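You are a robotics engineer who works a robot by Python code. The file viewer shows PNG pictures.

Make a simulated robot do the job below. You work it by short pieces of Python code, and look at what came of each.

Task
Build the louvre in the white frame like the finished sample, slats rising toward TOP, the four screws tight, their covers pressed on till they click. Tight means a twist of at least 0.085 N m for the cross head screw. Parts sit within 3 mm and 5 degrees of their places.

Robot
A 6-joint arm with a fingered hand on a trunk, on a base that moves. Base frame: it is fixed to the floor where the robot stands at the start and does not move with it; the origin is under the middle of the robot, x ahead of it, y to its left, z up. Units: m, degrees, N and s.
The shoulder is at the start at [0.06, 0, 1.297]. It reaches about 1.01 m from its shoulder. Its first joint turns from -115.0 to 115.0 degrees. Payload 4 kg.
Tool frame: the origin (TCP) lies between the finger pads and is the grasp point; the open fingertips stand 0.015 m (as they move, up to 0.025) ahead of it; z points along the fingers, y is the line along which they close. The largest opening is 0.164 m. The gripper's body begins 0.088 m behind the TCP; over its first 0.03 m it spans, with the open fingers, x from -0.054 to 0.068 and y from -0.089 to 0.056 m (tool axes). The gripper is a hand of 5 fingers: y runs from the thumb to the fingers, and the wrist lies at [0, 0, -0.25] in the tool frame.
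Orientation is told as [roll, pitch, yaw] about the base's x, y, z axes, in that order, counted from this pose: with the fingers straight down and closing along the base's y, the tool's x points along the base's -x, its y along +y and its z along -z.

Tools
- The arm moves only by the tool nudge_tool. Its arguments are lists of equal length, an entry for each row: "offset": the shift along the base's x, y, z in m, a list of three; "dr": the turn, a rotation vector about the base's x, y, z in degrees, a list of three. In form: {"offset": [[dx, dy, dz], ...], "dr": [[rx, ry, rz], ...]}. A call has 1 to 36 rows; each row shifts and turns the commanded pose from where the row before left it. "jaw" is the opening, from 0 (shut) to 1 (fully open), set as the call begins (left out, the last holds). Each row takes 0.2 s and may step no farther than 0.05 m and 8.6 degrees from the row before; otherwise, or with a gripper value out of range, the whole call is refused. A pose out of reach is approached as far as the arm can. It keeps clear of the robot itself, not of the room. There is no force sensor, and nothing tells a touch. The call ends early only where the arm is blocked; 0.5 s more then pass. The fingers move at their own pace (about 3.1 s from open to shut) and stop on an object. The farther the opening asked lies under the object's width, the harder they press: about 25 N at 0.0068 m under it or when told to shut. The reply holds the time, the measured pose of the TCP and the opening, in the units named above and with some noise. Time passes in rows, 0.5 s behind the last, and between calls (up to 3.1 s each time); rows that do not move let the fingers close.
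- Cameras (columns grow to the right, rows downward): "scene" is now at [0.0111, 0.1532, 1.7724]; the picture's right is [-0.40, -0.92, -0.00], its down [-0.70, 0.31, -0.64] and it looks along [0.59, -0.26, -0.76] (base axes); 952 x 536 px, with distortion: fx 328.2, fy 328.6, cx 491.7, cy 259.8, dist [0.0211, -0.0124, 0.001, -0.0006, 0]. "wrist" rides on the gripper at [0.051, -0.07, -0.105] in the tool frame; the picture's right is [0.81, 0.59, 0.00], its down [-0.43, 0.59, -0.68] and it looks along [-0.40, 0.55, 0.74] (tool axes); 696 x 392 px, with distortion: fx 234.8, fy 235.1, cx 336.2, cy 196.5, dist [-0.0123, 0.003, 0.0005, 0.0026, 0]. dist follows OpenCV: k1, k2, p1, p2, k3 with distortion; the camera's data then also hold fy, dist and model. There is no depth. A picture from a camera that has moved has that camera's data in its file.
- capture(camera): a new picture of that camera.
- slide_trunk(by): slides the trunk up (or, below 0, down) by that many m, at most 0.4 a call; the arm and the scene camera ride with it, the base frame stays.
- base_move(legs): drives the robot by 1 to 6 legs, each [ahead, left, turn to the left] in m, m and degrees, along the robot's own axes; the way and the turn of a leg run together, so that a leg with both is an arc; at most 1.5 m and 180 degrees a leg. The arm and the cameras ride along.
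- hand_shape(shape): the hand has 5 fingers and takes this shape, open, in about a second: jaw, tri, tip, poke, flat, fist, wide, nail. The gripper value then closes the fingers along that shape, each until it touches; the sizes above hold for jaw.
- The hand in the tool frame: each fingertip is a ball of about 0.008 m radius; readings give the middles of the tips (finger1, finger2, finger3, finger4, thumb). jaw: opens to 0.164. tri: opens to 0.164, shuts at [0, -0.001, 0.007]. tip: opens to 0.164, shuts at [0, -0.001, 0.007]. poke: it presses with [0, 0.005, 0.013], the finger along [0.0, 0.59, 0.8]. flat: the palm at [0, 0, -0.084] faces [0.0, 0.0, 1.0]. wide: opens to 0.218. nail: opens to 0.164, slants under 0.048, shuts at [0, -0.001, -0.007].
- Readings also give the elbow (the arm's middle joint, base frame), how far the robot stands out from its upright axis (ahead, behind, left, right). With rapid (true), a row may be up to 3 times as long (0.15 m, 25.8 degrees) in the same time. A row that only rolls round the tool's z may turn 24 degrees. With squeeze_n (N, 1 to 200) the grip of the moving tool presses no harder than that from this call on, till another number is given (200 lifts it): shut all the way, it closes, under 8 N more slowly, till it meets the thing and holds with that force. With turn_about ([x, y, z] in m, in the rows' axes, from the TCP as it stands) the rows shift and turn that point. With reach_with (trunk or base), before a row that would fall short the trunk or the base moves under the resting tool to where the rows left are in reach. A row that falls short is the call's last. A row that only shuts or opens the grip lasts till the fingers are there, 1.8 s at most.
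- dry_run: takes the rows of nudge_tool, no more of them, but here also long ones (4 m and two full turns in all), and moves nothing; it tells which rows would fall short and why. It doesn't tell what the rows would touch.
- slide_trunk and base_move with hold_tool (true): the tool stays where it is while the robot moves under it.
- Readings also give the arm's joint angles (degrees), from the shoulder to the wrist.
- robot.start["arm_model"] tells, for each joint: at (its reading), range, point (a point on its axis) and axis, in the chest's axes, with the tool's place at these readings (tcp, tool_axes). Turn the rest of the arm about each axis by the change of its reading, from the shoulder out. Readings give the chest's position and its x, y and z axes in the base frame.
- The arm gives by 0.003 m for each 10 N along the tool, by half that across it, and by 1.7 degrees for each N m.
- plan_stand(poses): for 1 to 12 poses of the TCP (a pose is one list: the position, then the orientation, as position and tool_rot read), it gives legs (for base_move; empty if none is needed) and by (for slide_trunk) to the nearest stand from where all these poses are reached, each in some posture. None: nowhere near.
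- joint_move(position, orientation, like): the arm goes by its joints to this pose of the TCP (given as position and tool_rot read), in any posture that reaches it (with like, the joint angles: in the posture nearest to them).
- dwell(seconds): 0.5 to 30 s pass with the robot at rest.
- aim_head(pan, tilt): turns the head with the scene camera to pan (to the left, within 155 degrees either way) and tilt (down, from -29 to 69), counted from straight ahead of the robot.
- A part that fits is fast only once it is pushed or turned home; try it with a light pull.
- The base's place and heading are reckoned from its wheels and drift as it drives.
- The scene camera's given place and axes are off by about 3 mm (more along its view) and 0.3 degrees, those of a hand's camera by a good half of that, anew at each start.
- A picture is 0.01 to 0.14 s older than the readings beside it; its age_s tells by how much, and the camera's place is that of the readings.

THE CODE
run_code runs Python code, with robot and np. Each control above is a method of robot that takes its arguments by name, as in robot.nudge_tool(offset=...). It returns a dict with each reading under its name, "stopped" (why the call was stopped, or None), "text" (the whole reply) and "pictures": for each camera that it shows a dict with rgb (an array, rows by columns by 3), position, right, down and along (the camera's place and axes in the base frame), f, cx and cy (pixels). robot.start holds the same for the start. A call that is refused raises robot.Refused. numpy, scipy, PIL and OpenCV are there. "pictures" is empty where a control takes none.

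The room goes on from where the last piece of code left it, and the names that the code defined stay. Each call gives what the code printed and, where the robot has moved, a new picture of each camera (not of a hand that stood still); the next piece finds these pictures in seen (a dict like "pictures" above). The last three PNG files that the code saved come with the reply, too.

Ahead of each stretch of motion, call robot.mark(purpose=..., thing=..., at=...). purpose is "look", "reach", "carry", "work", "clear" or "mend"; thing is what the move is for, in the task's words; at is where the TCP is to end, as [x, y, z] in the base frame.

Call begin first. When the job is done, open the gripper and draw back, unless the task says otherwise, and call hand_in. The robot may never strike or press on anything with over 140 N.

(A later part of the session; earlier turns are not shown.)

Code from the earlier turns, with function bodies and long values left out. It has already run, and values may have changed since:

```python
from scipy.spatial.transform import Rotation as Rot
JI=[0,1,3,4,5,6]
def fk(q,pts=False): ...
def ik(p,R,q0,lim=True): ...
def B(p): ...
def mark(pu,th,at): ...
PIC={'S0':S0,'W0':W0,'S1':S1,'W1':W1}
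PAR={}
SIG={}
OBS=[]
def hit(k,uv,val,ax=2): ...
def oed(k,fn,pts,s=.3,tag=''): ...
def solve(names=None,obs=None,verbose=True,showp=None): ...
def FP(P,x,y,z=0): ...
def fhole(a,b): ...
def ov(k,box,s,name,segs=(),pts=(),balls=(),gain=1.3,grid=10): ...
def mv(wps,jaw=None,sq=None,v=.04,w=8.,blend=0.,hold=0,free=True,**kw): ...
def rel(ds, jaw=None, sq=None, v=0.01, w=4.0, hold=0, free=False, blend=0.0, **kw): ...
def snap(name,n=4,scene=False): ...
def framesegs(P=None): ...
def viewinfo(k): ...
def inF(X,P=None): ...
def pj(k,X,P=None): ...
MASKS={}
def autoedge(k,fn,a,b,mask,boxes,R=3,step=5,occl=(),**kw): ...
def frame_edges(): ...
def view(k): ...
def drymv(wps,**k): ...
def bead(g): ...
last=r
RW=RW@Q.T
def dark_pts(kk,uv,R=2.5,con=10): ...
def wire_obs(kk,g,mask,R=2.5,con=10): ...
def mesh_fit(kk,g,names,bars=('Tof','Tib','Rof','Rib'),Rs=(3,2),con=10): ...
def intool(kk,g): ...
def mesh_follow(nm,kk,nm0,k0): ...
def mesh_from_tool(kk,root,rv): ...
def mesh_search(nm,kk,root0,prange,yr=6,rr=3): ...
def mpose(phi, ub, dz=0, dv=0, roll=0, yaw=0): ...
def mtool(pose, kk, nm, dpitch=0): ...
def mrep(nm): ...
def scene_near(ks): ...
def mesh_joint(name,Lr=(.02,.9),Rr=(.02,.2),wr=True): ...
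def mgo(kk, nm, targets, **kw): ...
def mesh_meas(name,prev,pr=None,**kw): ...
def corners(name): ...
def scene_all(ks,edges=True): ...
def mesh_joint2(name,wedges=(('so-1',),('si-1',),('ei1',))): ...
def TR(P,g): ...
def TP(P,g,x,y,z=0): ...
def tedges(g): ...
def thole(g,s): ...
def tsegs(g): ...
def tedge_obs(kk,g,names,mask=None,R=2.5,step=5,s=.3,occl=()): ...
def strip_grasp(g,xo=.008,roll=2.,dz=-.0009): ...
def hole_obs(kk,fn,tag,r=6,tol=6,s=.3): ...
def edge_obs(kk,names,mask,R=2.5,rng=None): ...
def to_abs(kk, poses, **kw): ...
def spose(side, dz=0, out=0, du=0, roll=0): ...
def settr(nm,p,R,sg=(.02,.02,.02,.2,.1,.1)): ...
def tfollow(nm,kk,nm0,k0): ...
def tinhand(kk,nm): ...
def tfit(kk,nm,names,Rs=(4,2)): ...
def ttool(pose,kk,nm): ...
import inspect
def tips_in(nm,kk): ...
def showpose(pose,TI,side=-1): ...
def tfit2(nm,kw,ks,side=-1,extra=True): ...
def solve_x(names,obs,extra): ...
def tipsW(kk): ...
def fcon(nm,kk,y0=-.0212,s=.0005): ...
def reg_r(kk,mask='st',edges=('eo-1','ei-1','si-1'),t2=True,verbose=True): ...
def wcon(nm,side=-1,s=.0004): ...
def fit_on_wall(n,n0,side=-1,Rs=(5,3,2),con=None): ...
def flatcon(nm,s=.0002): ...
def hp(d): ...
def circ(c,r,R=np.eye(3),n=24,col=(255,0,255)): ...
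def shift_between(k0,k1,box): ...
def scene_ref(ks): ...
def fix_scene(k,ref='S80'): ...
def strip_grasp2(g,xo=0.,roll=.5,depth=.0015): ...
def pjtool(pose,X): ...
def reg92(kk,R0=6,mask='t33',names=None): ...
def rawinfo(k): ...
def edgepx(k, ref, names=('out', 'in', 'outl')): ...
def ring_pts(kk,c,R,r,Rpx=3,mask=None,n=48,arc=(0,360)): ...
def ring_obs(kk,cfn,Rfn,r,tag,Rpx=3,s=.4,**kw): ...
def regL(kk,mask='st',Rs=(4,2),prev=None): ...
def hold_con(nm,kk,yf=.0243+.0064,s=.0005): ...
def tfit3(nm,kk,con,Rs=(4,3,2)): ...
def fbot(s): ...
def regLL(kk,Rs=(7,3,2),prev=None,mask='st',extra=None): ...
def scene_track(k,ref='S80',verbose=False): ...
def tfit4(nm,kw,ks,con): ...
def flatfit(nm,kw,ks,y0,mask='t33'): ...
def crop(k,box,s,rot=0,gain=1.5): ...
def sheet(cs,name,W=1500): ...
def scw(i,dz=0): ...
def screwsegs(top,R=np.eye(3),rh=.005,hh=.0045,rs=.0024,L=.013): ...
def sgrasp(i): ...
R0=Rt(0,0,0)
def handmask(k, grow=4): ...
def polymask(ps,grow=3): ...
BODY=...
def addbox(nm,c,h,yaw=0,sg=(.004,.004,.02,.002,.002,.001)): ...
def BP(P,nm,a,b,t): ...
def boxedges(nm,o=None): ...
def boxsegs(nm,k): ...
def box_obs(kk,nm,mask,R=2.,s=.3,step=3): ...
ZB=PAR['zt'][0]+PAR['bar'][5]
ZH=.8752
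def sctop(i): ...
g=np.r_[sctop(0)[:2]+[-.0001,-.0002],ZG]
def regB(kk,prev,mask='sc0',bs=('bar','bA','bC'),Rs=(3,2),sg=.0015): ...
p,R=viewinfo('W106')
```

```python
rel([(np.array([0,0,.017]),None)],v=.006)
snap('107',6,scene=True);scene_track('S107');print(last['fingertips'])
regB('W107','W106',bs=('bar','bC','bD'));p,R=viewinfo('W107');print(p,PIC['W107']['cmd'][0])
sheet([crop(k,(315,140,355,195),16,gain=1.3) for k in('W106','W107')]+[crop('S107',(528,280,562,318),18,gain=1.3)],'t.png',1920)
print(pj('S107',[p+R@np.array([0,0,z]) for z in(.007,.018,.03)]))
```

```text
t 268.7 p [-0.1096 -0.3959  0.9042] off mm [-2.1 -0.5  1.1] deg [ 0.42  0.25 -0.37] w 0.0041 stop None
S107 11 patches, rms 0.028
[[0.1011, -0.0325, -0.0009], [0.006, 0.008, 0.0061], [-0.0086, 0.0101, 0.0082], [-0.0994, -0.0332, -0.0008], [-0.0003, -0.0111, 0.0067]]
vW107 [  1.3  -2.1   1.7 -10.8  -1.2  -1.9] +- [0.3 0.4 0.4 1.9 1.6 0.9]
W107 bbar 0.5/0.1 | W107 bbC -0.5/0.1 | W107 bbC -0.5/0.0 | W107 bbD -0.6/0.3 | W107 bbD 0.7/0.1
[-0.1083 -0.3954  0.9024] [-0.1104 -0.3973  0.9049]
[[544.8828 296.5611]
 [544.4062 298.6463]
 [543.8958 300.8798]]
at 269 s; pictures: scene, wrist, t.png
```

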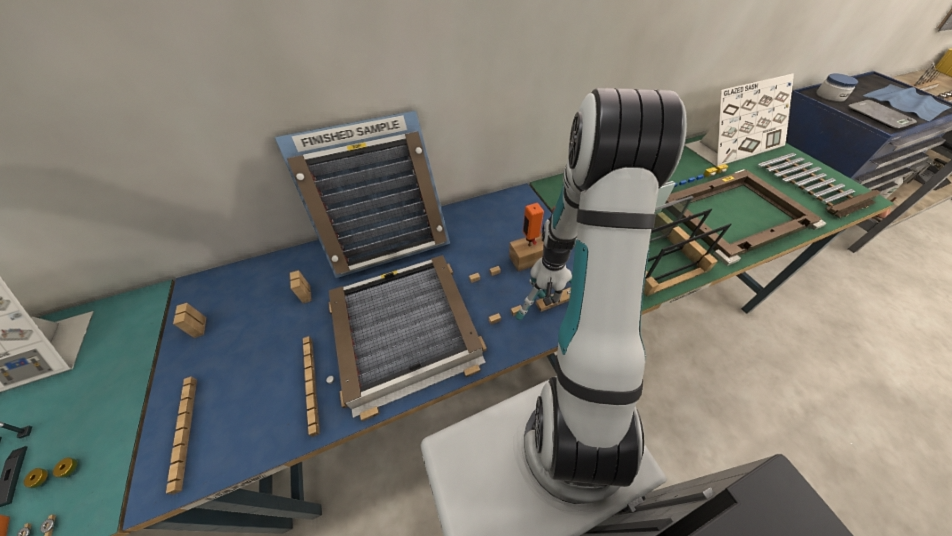

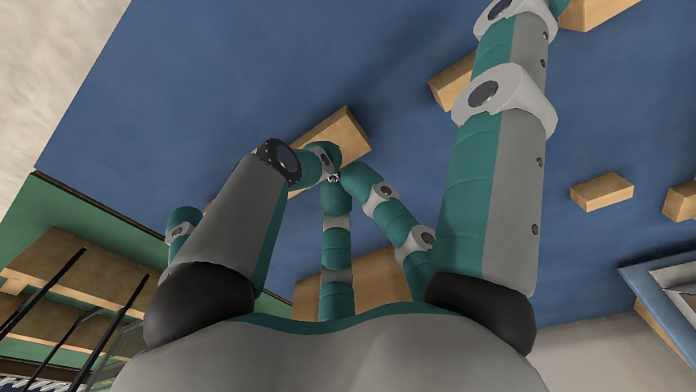

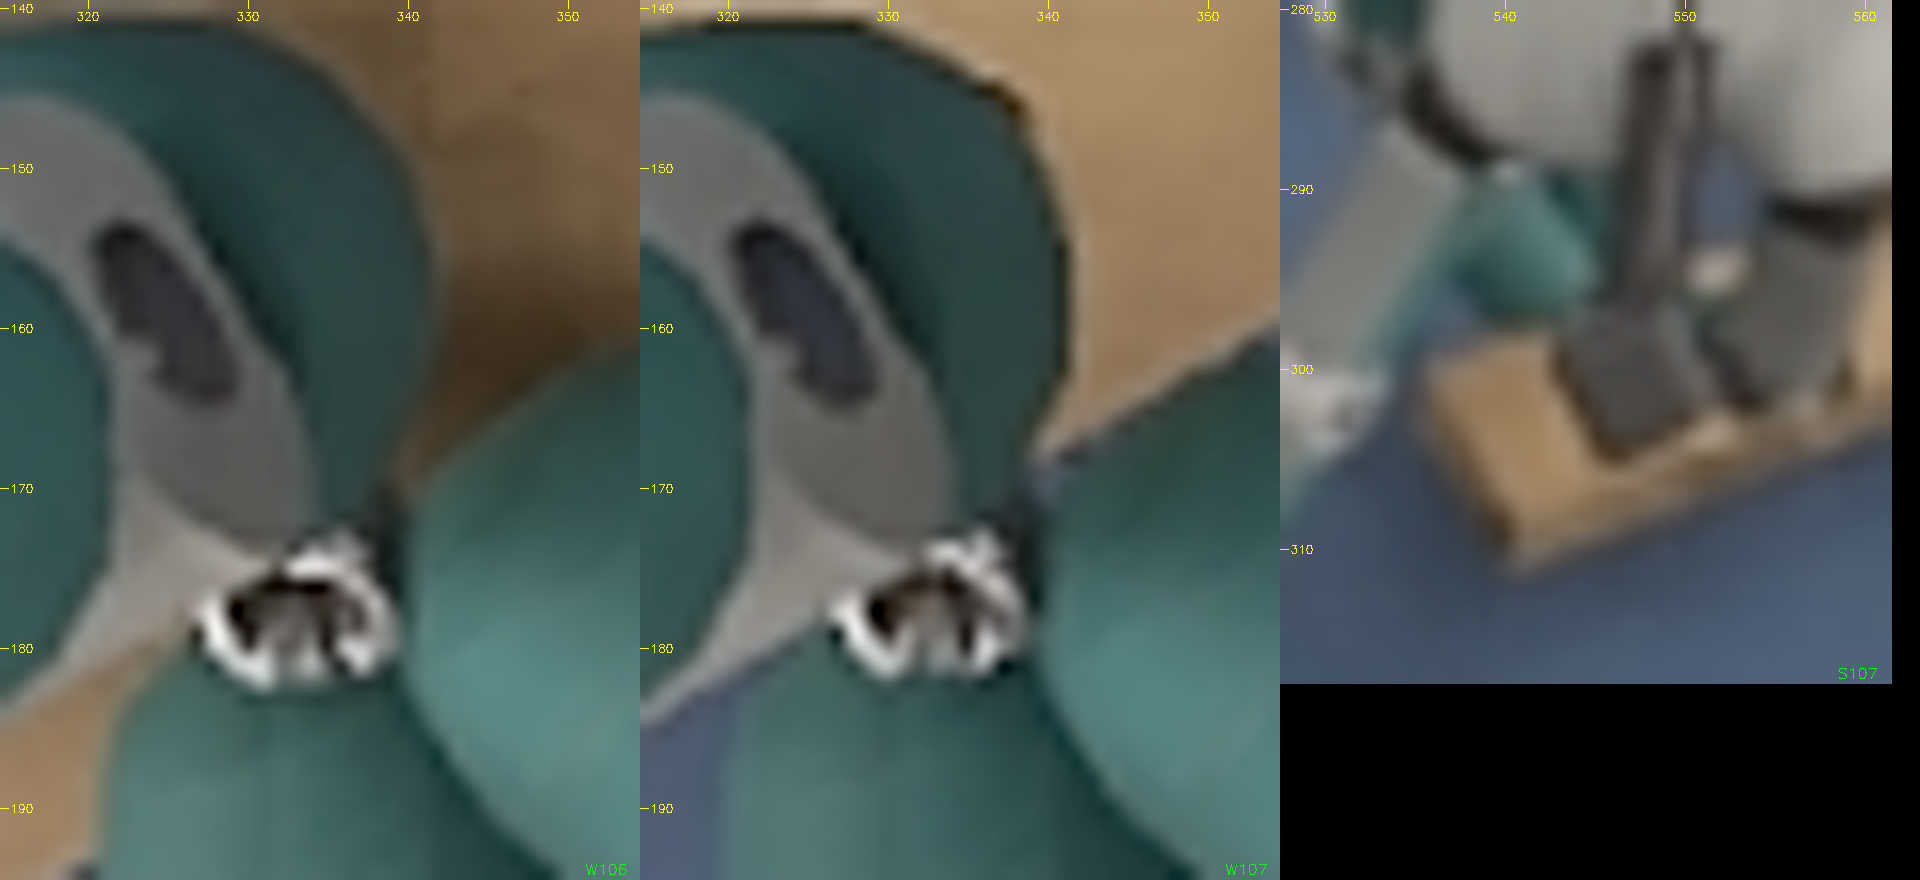

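```python
MASKS['sc1']=polymask([BODY,[(162,268),(236,165),(252,150),(266,138),(286,140),(300,149),(315,140),(335,141),(343,152),(341,170),(322,188),(290,193),(262,290)],[(320,176),(353,176),(354,325),(320,325)],[(339,170),(358,160),(368,162),(384,180),(399,188),(408,210),(422,224),(440,232),(425,295),(405,290),(395,255),(368,215),(340,190)],[(425,272),(440,232),(455,130),(448,110),(462,85),(473,60),(474,0),(600,0),(575,75),(585,105),(570,134),(545,300)],[(143,235),(163,212),(185,203),(205,212),(165,295),(150,290)]])
MASKS['sc2']=polymask([BODY,[(162,268),(236,165),(252,150),(266,138),(286,140),(300,149),(315,140),(335,141),(343,152),(341,170),(322,188),(290,193),(262,290)],[(320,176),(353,176),(354,325),(320,325)],[(339,170),(358,160),(368,162),(384,180),(399,188),(408,210),(422,224),(440,232),(425,295),(405,290),(395,255),(368,215),(340,190)],[(425,272),(430,232),(440,130),(430,110),(440,85),(445,60),(445,0),(565,0),(550,75),(560,110),(550,134),(540,300)],[(160,235),(163,212),(185,198),(215,205),(165,295),(160,290)]])
def regB0(kk,mask,bs,Rs=(3,2),prev=None):
    view(kk);PAR['v'+kk]=PAR['v'+(prev or 'W103')].copy();SIG['v'+kk]=(PAR['vW103'].copy(),np.r_[[.0015]*3,np.radians([.12]*3)])
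    for R_ in Rs:
        for b in bs: box_obs(kk,b,MASKS[mask],R=R_,s=.4)
        solve(['v'+kk],[o for o in OBS if o[1]==kk],verbose=R_==Rs[-1])
for k in('W105','W106','W107'):
    regB0(k,'sc1',('bar','bC','bD'));p,R=viewinfo(k);print(k,p,np.round((p-PIC[k]['cmd'][0])*1e3,1),'hole axis in tool',np.round(R.T@(np.r_[sctop(0)[:2],p[2]-.03]-p)*1e3,1))
H1=thole('tR',-1)(PAR);print(H1)
wps=[(np.array([-.110,-.385,.935]),R0),(np.array([-.128,-.20,.962]),R0),(H1+[-.002,-.003,.057],R0)]
drymv(wps,v=[.02,.045,.03],blend=.8)
mv(wps,v=[.02,.045,.03],blend=.8,hold=1)
snap('108',6,scene=True);scene_track('S108');view('W108');print(last['gripper_width'],last['fingertips'])
ov('W108',(0,0,696,392),2,'w.png',segs=tsegs('tR')+tsegs('tL')+framesegs()+circ(H1,.0031),grid=50,gain=1.2)
sheet([crop(k,(315,115,355,195),14,gain=1.3) for k in('W107','W108')],'t.png',1120)
```

```text
vW105 [ 2.3 -0.8  1.6 -4.8  1.1 -4.3] +- [0.2 0.3 0.3 1.6 1.3 0.7]
W105 bbC 0.5/0.1
W105 [-0.1073 -0.3963  0.8824] [3.1 1.  1.5] hole axis in tool [-0.4 -1.  30. ]
vW106 [ 2.   1.1  1.9 -5.8  0.5 -5.1] +- [0.2 0.3 0.3 1.7 1.3 0.7]
W106 bbC 0.1/0.5 | W106 bbD -0.5/0.3
W106 [-0.109  -0.3964  0.8873] [ 1.4  0.9 -0.6] hole axis in tool [-0.3  0.7 30. ]
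vW107 [ 1.  -0.6 -0.  -4.3  0.8 -6.4] +- [0.3 0.4 0.4 1.6 1.4 0.8]

W107 [-0.1089 -0.3951  0.9042] [ 1.5  2.2 -0.7] hole axis in tool [-1.6  0.7 30. ]
[-0.1322 -0.1566  0.8985]
rows 9 maxerr 0.0 min [ -6.  15. 124.   0.  26. -28.] max [ 28.  31. 138.   1.  28.   6.] step [6. 3. 3. 0. 1. 6.] end [ -6.  16. 138.   0.  27.   6.]
every row is in reach
t 271.6 p [-0.1356 -0.1598  0.9534] off mm [-1.4 -0.2 -2.1] deg [ 0.24 -0.08 -0.06] w 0.005 stop None
S108 11 patches, rms 0.047
0.005 [[0.1011, -0.0325, -0.0009], [0.006, 0.008, 0.0061], [-0.0079, 0.0078, 0.0068], [-0.0936, -0.0312, 0.0022], [0.0001, -0.0092, 0.0062]]
at 272 s; pictures: scene, wrist, w.png, t.png
```

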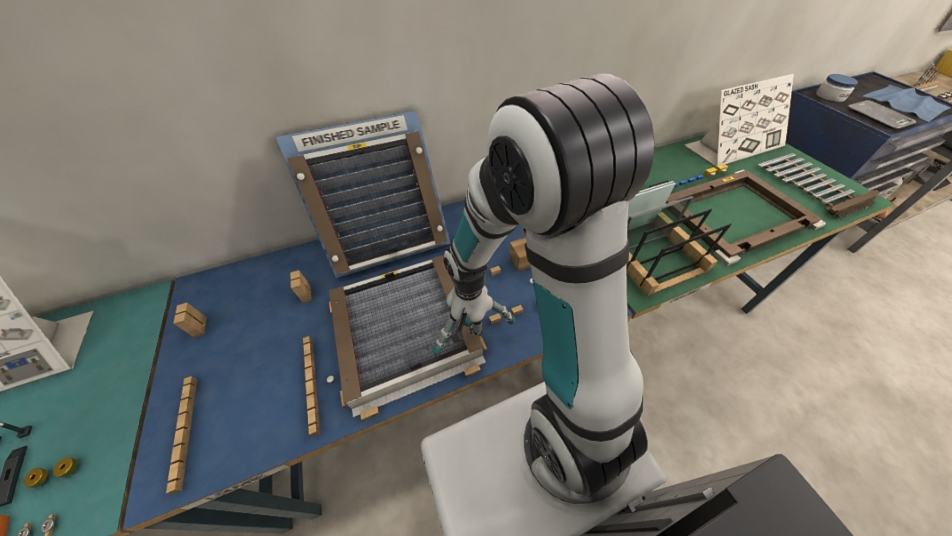

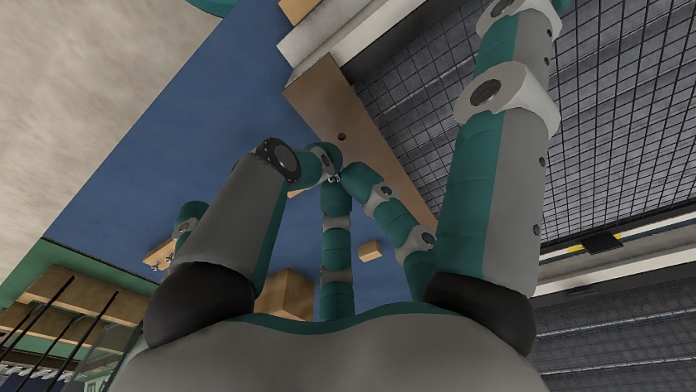

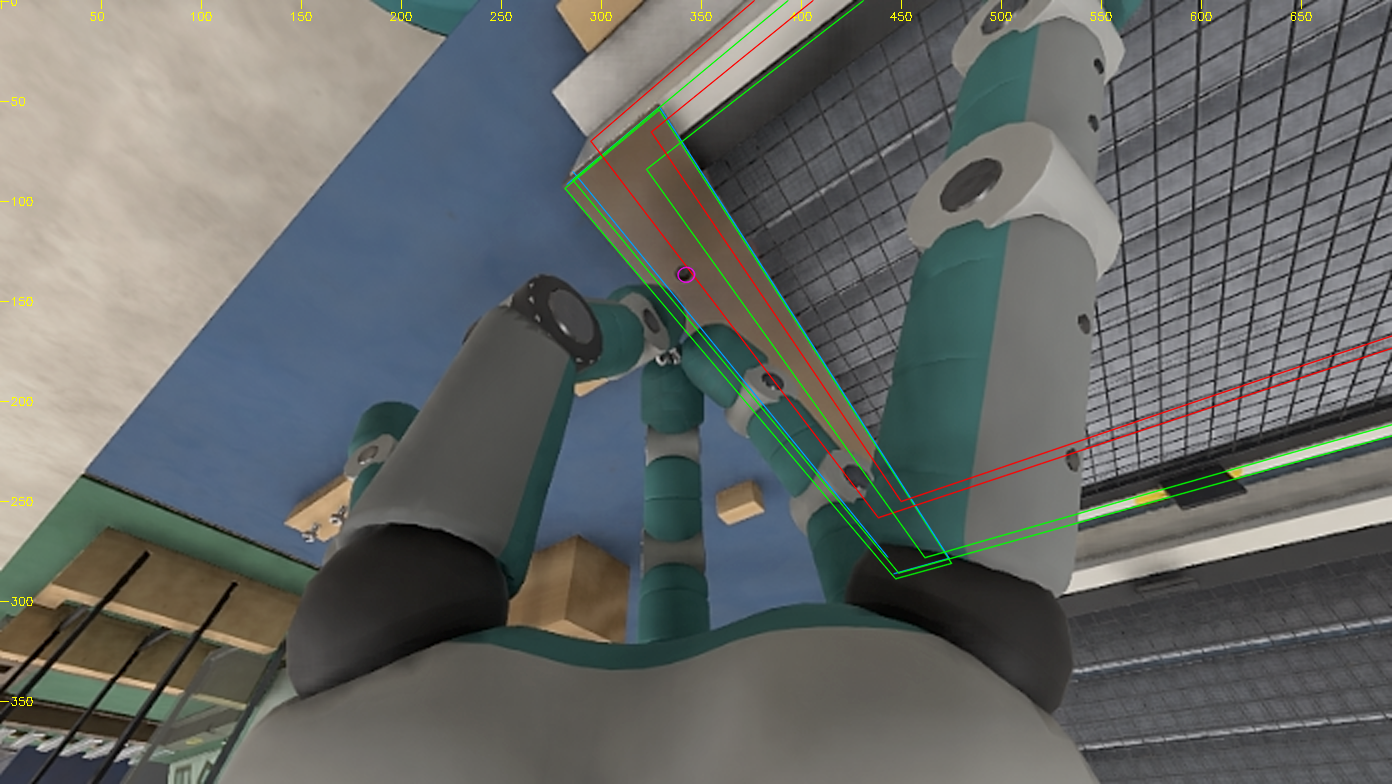

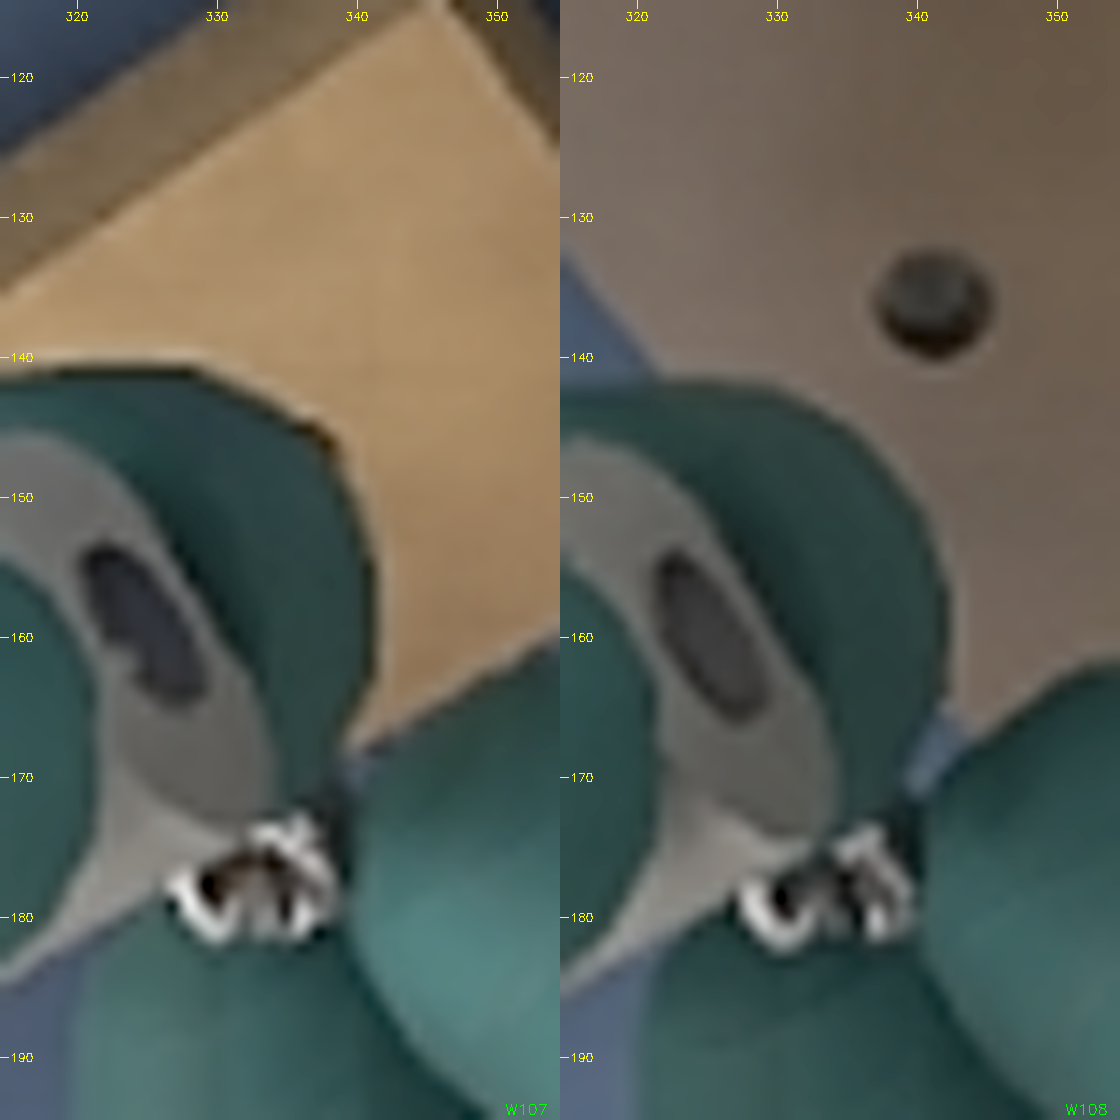

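```python
MASKS['sc2']|=MASKS['sc1']&(np.mgrid[:392,:696][1]<575)
def flange(s): return lambda P:(FP(P,s*P['fl'][0],-.165,P['fl'][1]),FP(P,s*P['fl'][0],.165,P['fl'][1]))
def regH(kk,g,mask='sc2',prev=None,Rs=(4,2.5,2),hole=None,free=(),verbose=True):
    view(kk);E={e[3]:e for e in frame_edges()};M=MASKS[mask]
    if prev: PAR['v'+kk]=PAR['v'+prev].copy()
    SIG['v'+kk]=(PAR['v'+kk].copy(),np.r_[[.0015]*3,np.radians([.15]*3)])
    for R_ in Rs:
        OBS[:]=[o for o in OBS if o[1]!=kk]
        for gg in('tR','tL'):
            TE=tedges(gg)
            for n in('in','out','n','f'):
                a,b=TE[n](PAR);q=autoedge(kk,TE[n],a+.03*(b-a),b-.03*(b-a),M,[],min(R_,3),step=3)
                if len(q)>=4 and gg==g: oed(kk,TE[n],q[np.unique(np.linspace(0,len(q)-1,14).round().astype(int))],.3,'t'+gg+n)
        for t in('eo-1','ei-1','eo1','ei1'):
            fn,a,b,_=E[t];q=autoedge(kk,fn,a+.11*(b-a),b-.11*(b-a),M,[],min(R_,2.5),step=3)
            if len(q)>=4: oed(kk,fn,q[np.unique(np.linspace(0,len(q)-1,14).round().astype(int))],.35,'@'+t)
        if hole is not None: hole_obs(kk,thole(g,hole),'thole',7,5,.12)
        solve(['v'+kk]+list(free),[o for o in OBS if o[1]==kk],verbose=verbose and R_==Rs[-1])
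    if verbose: print([(o[5],len(o[3])) for o in OBS if o[1]==kk])
    p,R=viewinfo(kk);return p,R
PAR['vW108'][:]=[.002,0,0,0,0,0]
p,R=regH('W108','tR',hole=-1,free=['tR']);print(p,rawinfo('W108')[0],PIC['W108']['cmd'][0],Rot.from_matrix(R@R0.T).as_rotvec(degrees=True))
print([np.round(np.array(inF(thole('tR',s)(PAR)))*1e3,1) for s in(-1,1)])
ov('W108',(270,20,420,200),7,'w.png',segs=tsegs('tR')+framesegs()[:4]+framesegs()[8:12]+circ(thole('tR',-1)(PAR),.0031),grid=20,gain=1.4)
ov('W108',(331,126,351,146),40,'w2.png',segs=circ(thole('tR',-1)(PAR),.0031)+circ(fhole(-1,-1)(PAR),.0021,col=(255,255,0)),grid=5,gain=2.)
```

```text
vW108 [ 1.  -0.6  2.3 -1.3  2.2  3.6] +- [0.7 0.6 0.5 2.2 1.9 1.5]
tR [ -12.2 -156.7  899.     0.5    0.3   -8. ] +- [0.2 0.8 0.3 3.  1.  2.2]
W108 ttRout -0.5/0.0
[('ttRin', 14), ('ttRout', 13), ('ttRn', 14), ('@eo-1', 14), ('@ei-1', 14), ('@eo1', 14), ('@ei1', 14), ('thole', 2)]
[-0.1339 -0.1594  0.9515] [-0.1356 -0.1598  0.9534] [-0.1347 -0.1596  0.9548] [ 0.3865 -0.2821 -0.124 ]
[array([-120.3, -157.3,    4. ]), array([ 119.7, -158.2,    4. ])]
at 272 s; pictures: w.png, w2.png
```

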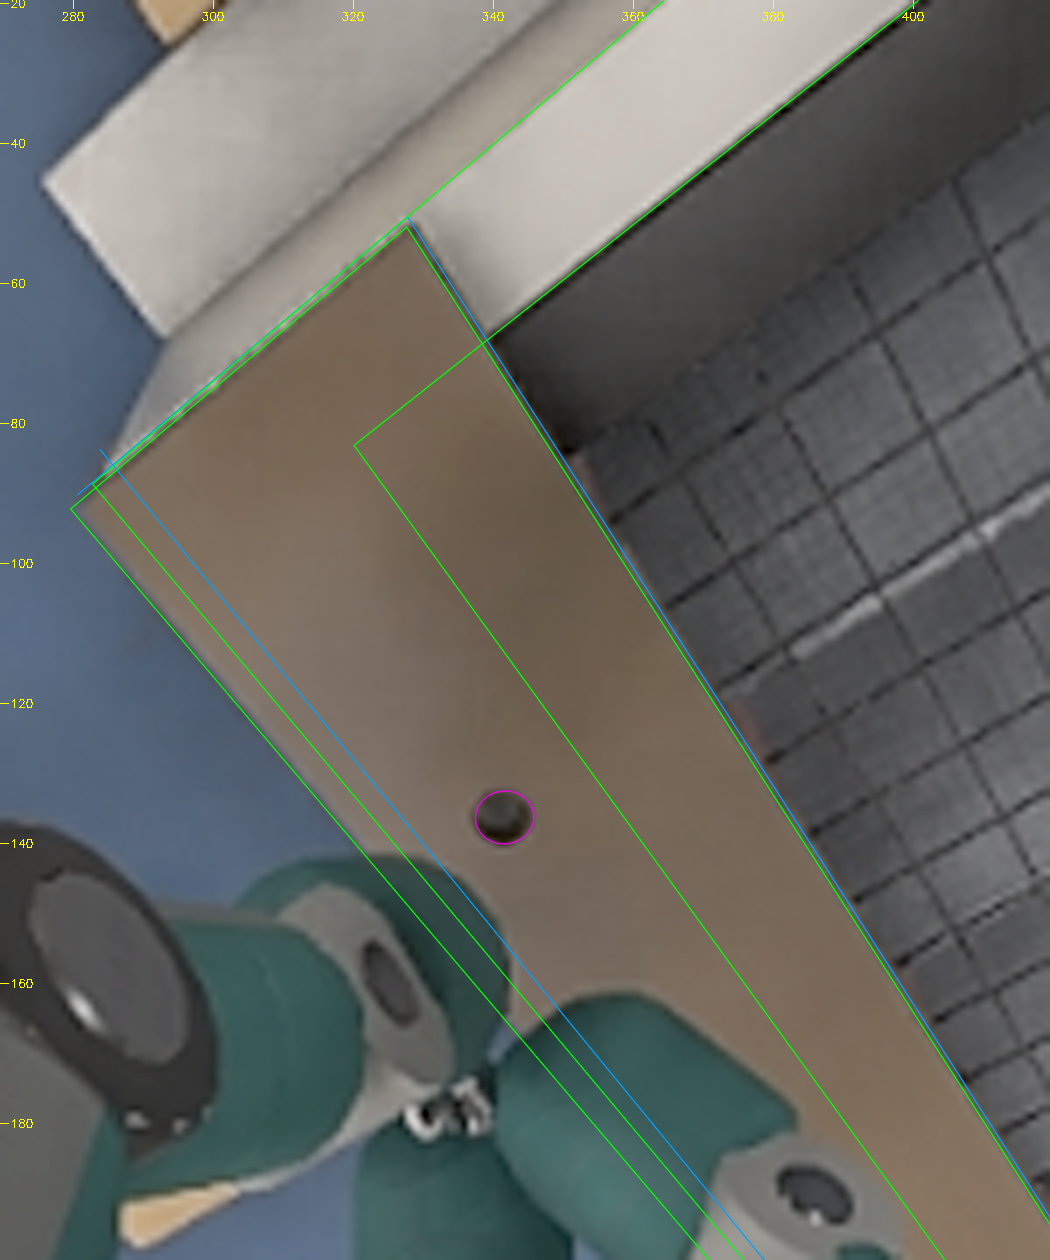

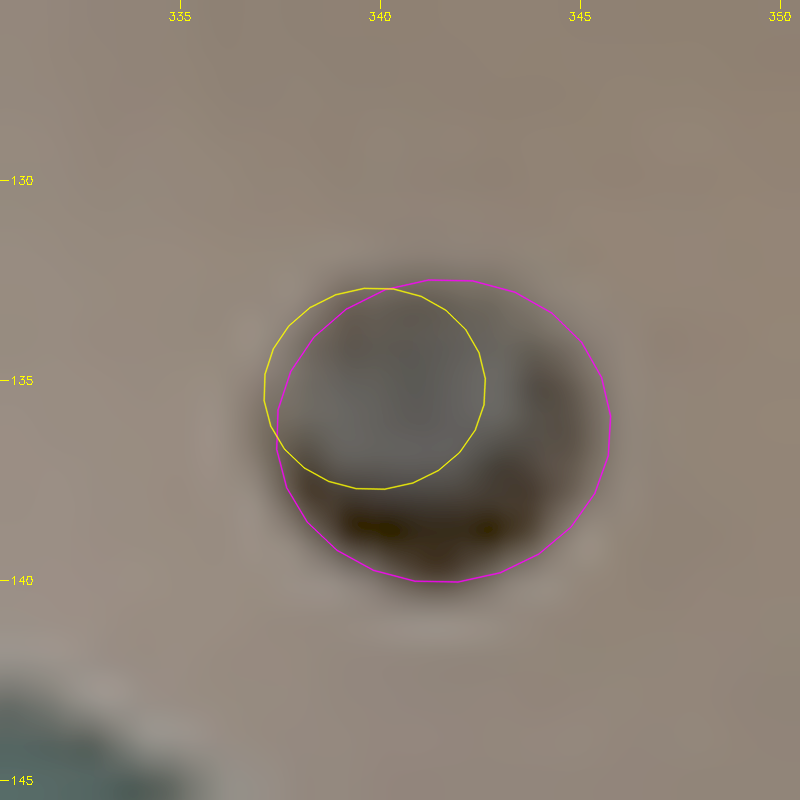

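```python
H1=hit('W108',(341.3,136.2),PAR['tR'][2]);print(H1,thole('tR',-1)(PAR))
TIP=np.array([-.0005,.0002,0])
def over(H,h,R=R0,tip=None): return H+[0,0,h]-R@(TIP if tip is None else tip)
Ha=H1+[0,-.0002,0]
to_abs('W108',[(over(Ha,.0365),R0)],v=.008,w=3.)
snap('109',6);print(last['fingertips'])
p,R=regH('W109','tR',prev='W108');print(p,rawinfo('W109')[0],PIC['W109']['cmd'][0],Rot.from_matrix(R@R0.T).as_rotvec(degrees=True),'hole in tool',np.round(R.T@(Ha-p)*1e3,1))
sheet([crop(k,(315,135,355,195),14,gain=1.3) for k in('W108','W109')],'t.png',1120)
```

```text
[-0.1324 -0.1559  0.899 ] [-0.1322 -0.1557  0.899 ]
t 272.8 p [-0.1324 -0.1557  0.9382] off mm [ 0.2 -0.2  2.8] deg [-0.24  0.25  0.04] w 0.004 stop None
[[0.1011, -0.0325, -0.0009], [0.006, 0.008, 0.0061], [-0.007, 0.0099, 0.0072], [-0.0936, -0.0312, 0.0022], [0.0, -0.0099, 0.0072]]
vW109 [ 0.4  0.4  1.9 -1.4  0.9  2.6] +- [0.3 0.4 0.4 2.1 1.6 1.1]

[('ttRin', 14), ('ttRout', 12), ('ttRn', 14), ('@eo-1', 14), ('@ei-1', 14), ('@eo1', 14), ('@ei1', 14)]
[-0.1307 -0.1563  0.9372] [-0.1324 -0.1557  0.9382] [-0.1335 -0.1558  0.9388] [-0.1773  0.1077 -0.0306] hole in tool [ 0.4 -1.6 38.2]
at 273 s; pictures: scene, wrist, t.png
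```

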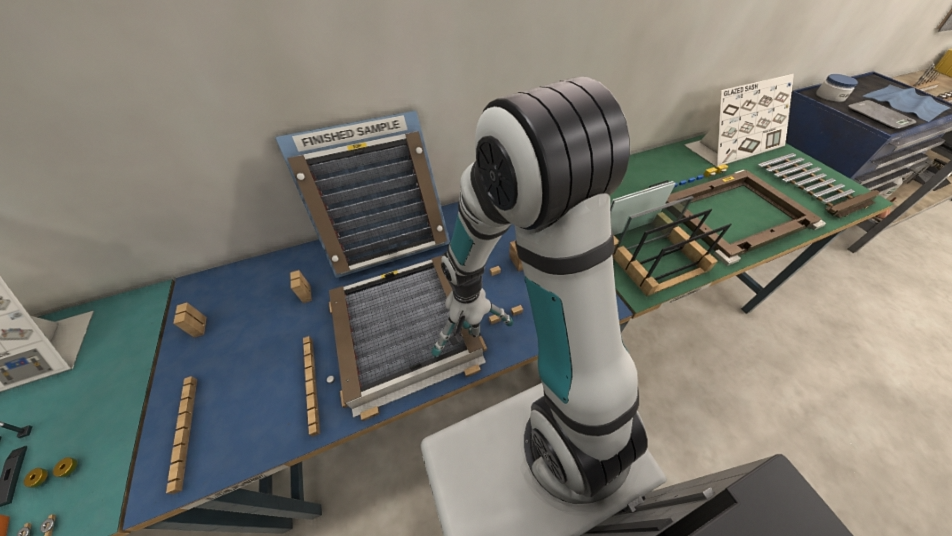

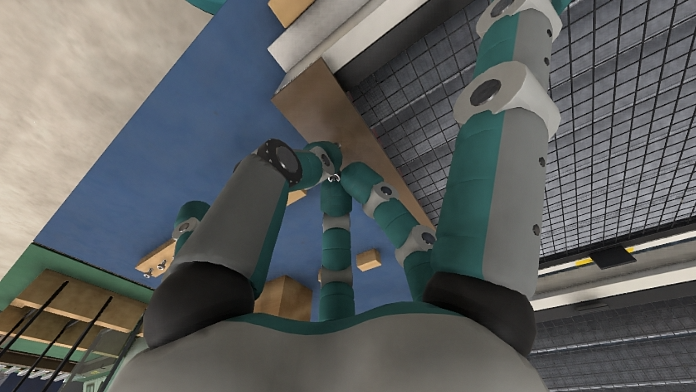

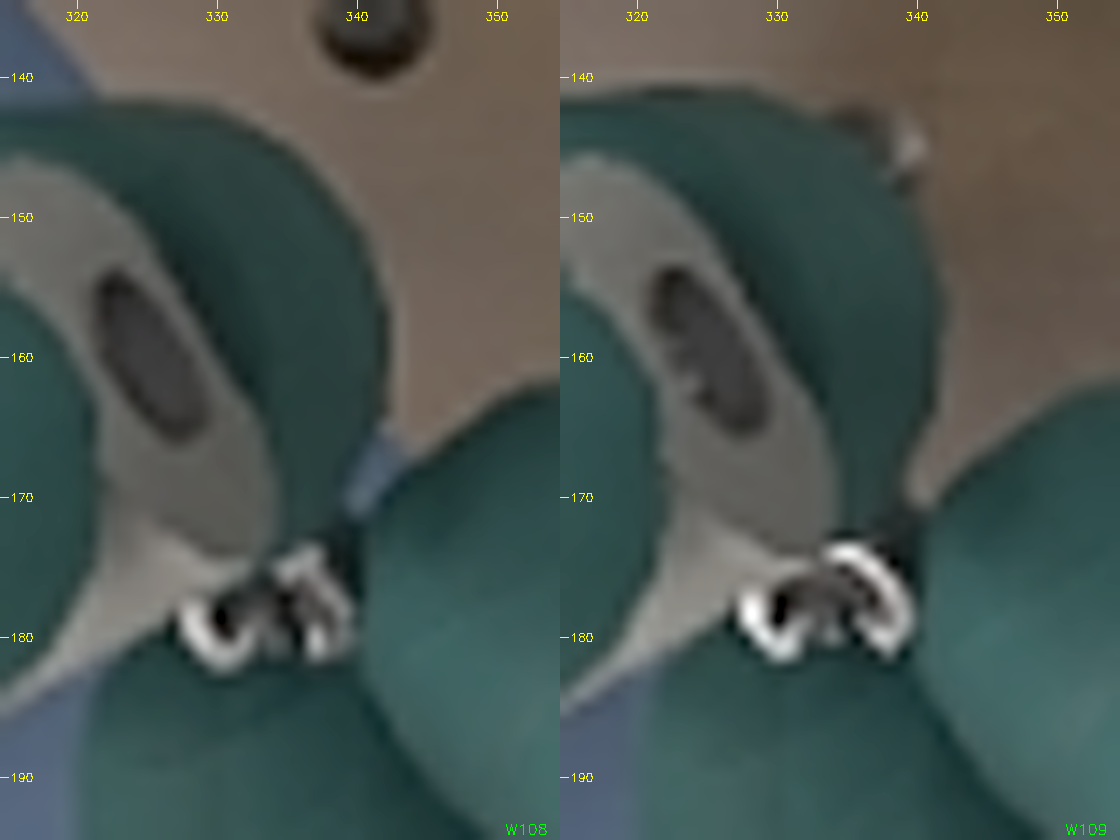

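```python
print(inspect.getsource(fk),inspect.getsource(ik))
RC_=np.array(PIC['W91']['reading']['chest axes']).T;PC_=np.array(PIC['W91']['reading']['chest position'])
def qof(p,R,q0): return ik(RC_.T@(B(p)-PC_),RC_.T@RW@R,np.array(q0,float))[0]
np.set_printoptions(linewidth=200,suppress=True)
prevq=None;TAB=[]
for n in list(range(85,100))+list(range(101,110)):
    k='W%d'%n;r=PIC[k]['reading'];q0=r['joint angles'];qc=qof(*PIC[k]['cmd'],q0);qa=qof(*viewinfo(k),q0);qr=qof(*rawinfo(k),q0)
    print(k,'dq',np.round((qc-prevq)[JI],1) if prevq is not None else '','| read-cmd',np.round((np.array(q0)-qc)[JI],2),'| reg-cmd',np.round((qa-qc)[JI],2))
    prevq=qc
```

```text
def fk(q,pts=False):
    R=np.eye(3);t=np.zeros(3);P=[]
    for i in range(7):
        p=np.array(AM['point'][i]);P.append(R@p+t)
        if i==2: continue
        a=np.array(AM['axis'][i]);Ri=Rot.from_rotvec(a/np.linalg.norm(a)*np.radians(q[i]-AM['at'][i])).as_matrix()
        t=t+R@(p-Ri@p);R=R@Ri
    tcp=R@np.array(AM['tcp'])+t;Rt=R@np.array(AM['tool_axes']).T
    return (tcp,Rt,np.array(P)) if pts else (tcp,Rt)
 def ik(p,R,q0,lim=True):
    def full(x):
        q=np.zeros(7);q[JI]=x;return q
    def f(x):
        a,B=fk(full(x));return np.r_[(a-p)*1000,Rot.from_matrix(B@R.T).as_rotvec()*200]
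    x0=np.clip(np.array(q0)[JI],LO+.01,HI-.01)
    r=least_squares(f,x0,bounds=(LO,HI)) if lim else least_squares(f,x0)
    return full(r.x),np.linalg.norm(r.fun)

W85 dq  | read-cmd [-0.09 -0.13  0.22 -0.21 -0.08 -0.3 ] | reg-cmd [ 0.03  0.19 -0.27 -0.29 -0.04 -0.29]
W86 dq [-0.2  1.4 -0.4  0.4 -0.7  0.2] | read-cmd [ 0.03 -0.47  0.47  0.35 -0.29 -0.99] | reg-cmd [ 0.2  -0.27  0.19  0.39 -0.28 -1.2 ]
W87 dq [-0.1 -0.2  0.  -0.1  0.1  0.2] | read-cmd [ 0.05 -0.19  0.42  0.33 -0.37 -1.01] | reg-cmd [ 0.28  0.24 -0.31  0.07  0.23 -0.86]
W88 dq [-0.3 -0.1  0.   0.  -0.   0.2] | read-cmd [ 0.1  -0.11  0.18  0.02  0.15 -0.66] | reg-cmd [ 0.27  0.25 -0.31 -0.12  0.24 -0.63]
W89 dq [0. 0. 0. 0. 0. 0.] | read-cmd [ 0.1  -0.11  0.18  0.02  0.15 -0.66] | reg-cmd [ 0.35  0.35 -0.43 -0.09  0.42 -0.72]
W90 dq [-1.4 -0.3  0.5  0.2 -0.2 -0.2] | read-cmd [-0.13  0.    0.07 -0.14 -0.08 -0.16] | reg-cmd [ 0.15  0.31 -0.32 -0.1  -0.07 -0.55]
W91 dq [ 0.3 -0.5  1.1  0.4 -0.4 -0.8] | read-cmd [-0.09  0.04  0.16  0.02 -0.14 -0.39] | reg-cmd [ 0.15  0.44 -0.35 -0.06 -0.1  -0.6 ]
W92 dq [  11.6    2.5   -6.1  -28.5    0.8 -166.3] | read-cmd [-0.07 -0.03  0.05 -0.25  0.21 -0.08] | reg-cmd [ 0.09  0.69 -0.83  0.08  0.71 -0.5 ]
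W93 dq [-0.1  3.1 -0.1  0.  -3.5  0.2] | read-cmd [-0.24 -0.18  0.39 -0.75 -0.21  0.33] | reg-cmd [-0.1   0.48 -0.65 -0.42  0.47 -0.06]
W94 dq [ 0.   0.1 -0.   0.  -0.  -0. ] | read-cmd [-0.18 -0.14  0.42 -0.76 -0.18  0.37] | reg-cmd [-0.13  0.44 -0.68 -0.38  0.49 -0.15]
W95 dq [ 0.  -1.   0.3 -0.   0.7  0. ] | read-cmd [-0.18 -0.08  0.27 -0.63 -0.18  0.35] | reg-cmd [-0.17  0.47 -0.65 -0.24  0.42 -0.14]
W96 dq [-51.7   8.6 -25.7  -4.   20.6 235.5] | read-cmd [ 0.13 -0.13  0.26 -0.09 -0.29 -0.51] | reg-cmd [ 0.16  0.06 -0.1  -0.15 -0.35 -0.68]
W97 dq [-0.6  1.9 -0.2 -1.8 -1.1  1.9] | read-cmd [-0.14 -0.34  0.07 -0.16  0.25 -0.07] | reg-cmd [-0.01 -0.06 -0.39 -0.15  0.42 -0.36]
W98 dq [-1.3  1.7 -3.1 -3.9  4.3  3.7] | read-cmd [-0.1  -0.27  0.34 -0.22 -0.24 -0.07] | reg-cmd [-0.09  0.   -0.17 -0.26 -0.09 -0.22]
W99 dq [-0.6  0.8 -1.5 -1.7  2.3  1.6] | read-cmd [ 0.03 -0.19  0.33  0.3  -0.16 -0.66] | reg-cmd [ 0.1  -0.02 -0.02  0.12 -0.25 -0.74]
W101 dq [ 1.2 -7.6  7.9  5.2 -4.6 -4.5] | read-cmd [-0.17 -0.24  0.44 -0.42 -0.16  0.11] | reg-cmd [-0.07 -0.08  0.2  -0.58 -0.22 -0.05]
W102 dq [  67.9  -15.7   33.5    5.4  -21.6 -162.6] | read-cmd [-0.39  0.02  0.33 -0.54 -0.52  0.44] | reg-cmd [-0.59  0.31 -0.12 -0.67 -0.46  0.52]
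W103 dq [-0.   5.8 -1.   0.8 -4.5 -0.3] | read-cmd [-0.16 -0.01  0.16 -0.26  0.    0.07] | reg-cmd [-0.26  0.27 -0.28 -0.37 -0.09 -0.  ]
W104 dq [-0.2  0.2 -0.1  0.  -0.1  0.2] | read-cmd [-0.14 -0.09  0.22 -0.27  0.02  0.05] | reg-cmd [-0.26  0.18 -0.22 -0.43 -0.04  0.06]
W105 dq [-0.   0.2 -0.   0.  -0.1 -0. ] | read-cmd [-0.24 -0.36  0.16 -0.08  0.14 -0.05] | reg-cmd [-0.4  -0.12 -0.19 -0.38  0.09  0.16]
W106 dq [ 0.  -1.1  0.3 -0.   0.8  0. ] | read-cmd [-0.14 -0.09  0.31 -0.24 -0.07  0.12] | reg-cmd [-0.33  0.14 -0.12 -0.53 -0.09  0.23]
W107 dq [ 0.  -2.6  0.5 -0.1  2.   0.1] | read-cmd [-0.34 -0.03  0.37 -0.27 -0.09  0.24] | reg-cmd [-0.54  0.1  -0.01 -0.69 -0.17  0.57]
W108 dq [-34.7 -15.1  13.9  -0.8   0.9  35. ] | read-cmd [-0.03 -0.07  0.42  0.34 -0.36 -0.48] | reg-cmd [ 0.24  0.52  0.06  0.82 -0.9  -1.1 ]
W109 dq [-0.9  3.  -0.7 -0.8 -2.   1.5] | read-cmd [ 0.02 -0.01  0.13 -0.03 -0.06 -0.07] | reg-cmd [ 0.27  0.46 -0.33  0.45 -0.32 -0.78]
at 273 s; pictures: none, as the robot has not moved
```

```python
def headpx(k,ref='W109'):
    # shift of the screw's head in the hand, px
    try: return shift_between(ref,k,(324,169,344,186))
    except Exception as e: return None
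def stepS(name,prev,g,Ha,h,hole=None,v=.004,first=True):
    kk='W'+name;p,R=viewinfo('W'+prev);t=over(Ha,h,R)
    w=[(np.r_[t[:2],p[2]+.25*(t[2]-p[2])],R)] if first and np.linalg.norm(t[:2]-p[:2])>.0008 else []
    to_abs('W'+prev,w+[(t,R)],v=v,w=3.)
    snap(name,6);p,R=regH(kk,g,prev='W'+prev,Rs=(3,2),verbose=False)
    print(kk,'z-cmd %.1f'%((p[2]-PIC[kk]['cmd'][0][2])*1e3),'hole in tool',np.round(R.T@(Ha-p)*1e3,1),'head px',headpx(kk),last['fingertips'])
stepS('110','109','tR',Ha,.0325)
sheet([crop(k,(315,135,355,195),14,gain=1.3) for k in('W109','W110')],'t.png',1120)
```

```text
t 273.6 p [-0.1342 -0.1557  0.9324] off mm [-1.6 -0.1  0.9] deg [-0.17  0.19  0.09] w 0.0034 stop None
W110 z-cmd -1.3 hole in tool [-0.7 -0.1 32.9] head px [ 1.47 -0.96] [[0.1011, -0.0325, -0.0009], [0.0071, 0.0081, 0.0067], [-0.007, 0.0099, 0.0072], [-0.0936, -0.0312, 0.0022], [-0.0001, -0.0088, 0.0068]]
at 274 s; pictures: scene, wrist, t.png
```

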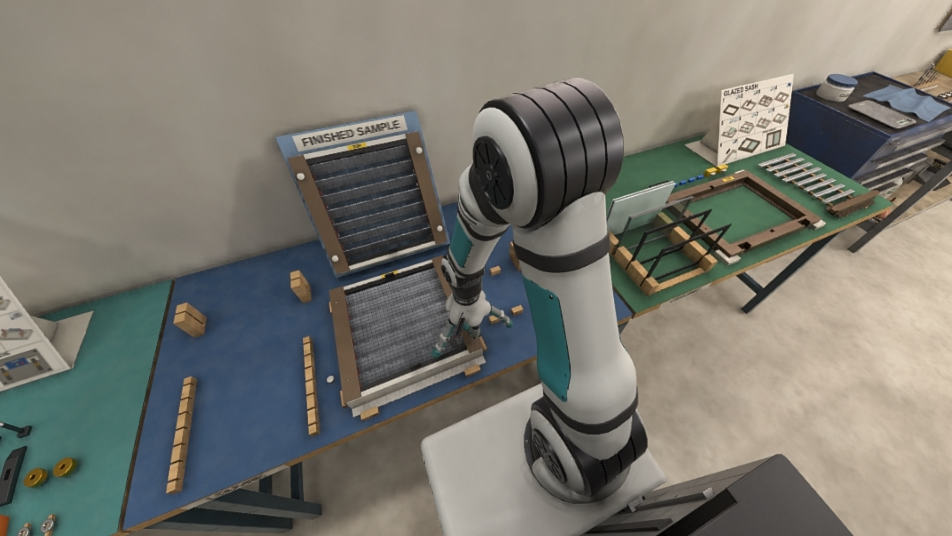

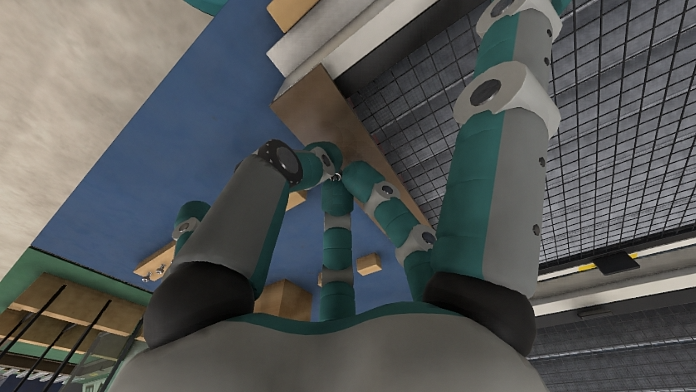

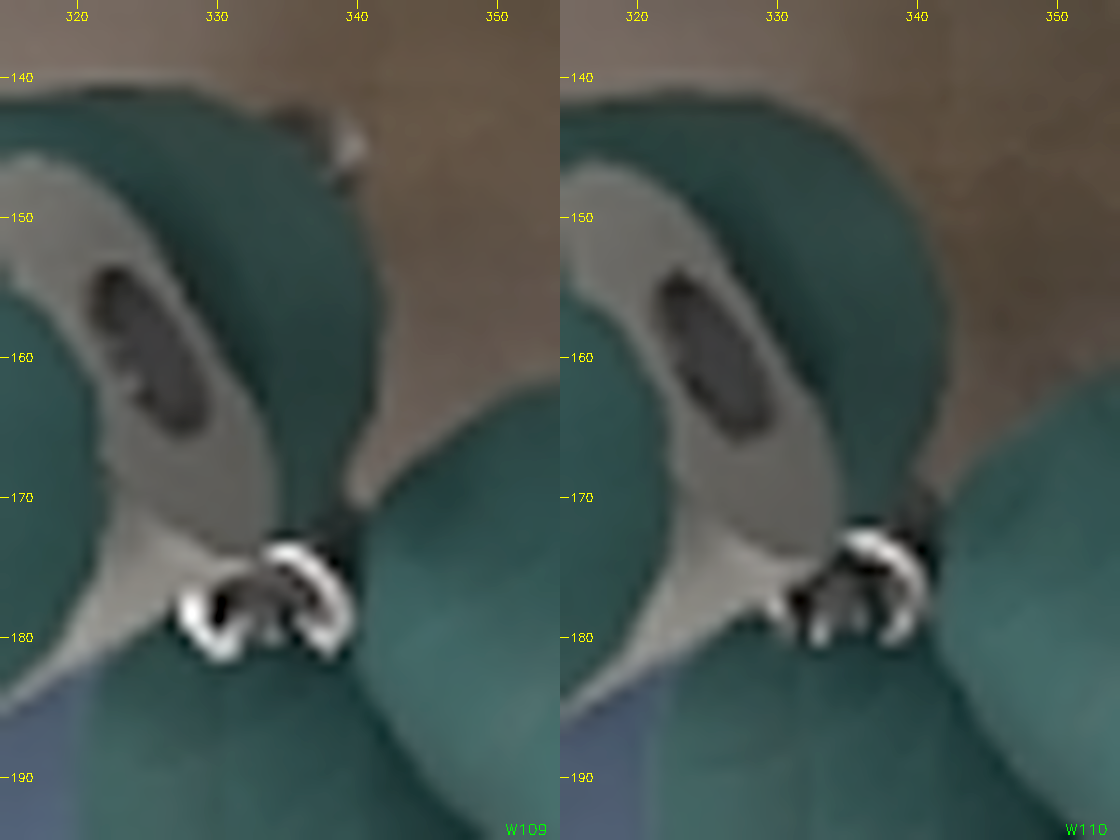

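```python
TIP=np.array([-.0001,.0001,0])
stepS('111','110','tR',Ha,.0275)
sheet([crop(k,(315,135,355,195),14,gain=1.3) for k in('W110','W111')],'t.png',1120)
```

```text
t 274.4 p [-0.1341 -0.1573  0.928 ] off mm [-1.5 -1.3  1.5] deg [-0.03  0.11 -0.  ] w 0.0034 stop None
W111 z-cmd -0.7 hole in tool [-0.1  0.1 28.1] head px [ 1.57 -1.04] [[0.1011, -0.0325, -0.0009], [0.0071, 0.0081, 0.0067], [-0.007, 0.0099, 0.0072], [-0.0936, -0.0312, 0.0022], [-0.0001, -0.0088, 0.0068]]
at 274 s; pictures: scene, wrist, t.png
```

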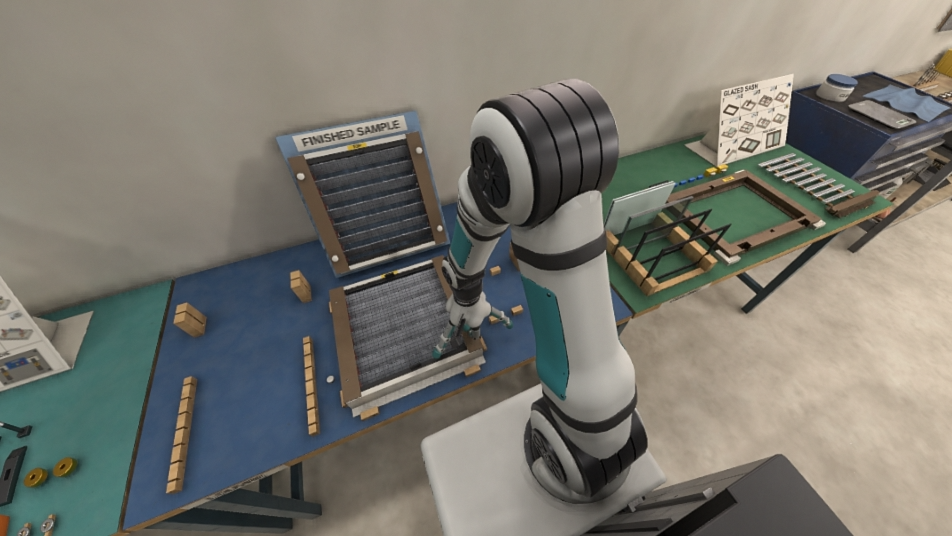

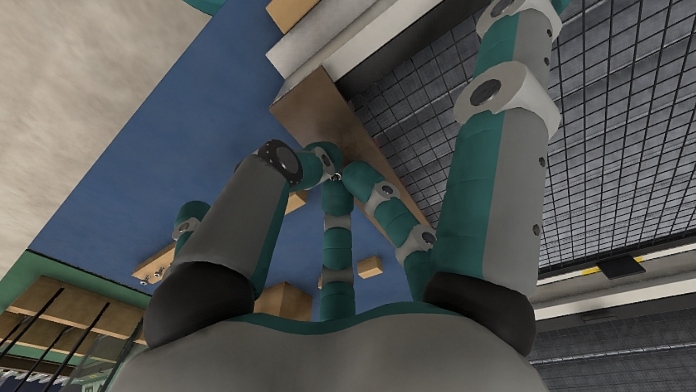

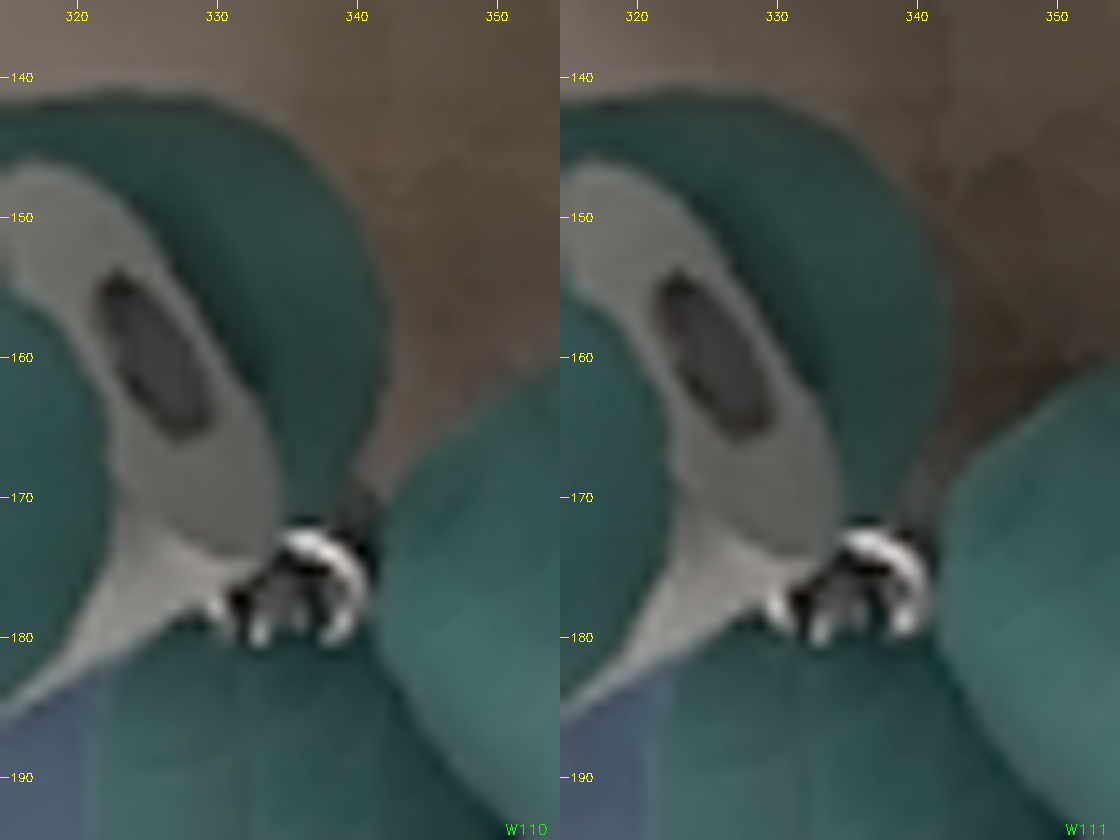

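```python
stepS('112','111','tR',Ha+[0,-.0002,0],.0238)
sheet([crop(k,(315,135,355,195),14,gain=1.3) for k in('W111','W112')],'t.png',1120)
```

```text
t 275.1 p [-0.1352 -0.1562  0.923 ] off mm [-2.7 -0.   0.2] deg [0.03 0.24 0.05] w 0.0036 stop None
W112 z-cmd -0.7 hole in tool [ 0.4  0.7 23.9] head px [ 1.68 -0.88] [[0.1011, -0.0325, -0.0009], [0.0071, 0.0081, 0.0067], [-0.0059, 0.0088, 0.0064], [-0.0936, -0.0312, 0.0022], [-0.0001, -0.0088, 0.0068]]
at 275 s; pictures: scene, wrist, t.png
```

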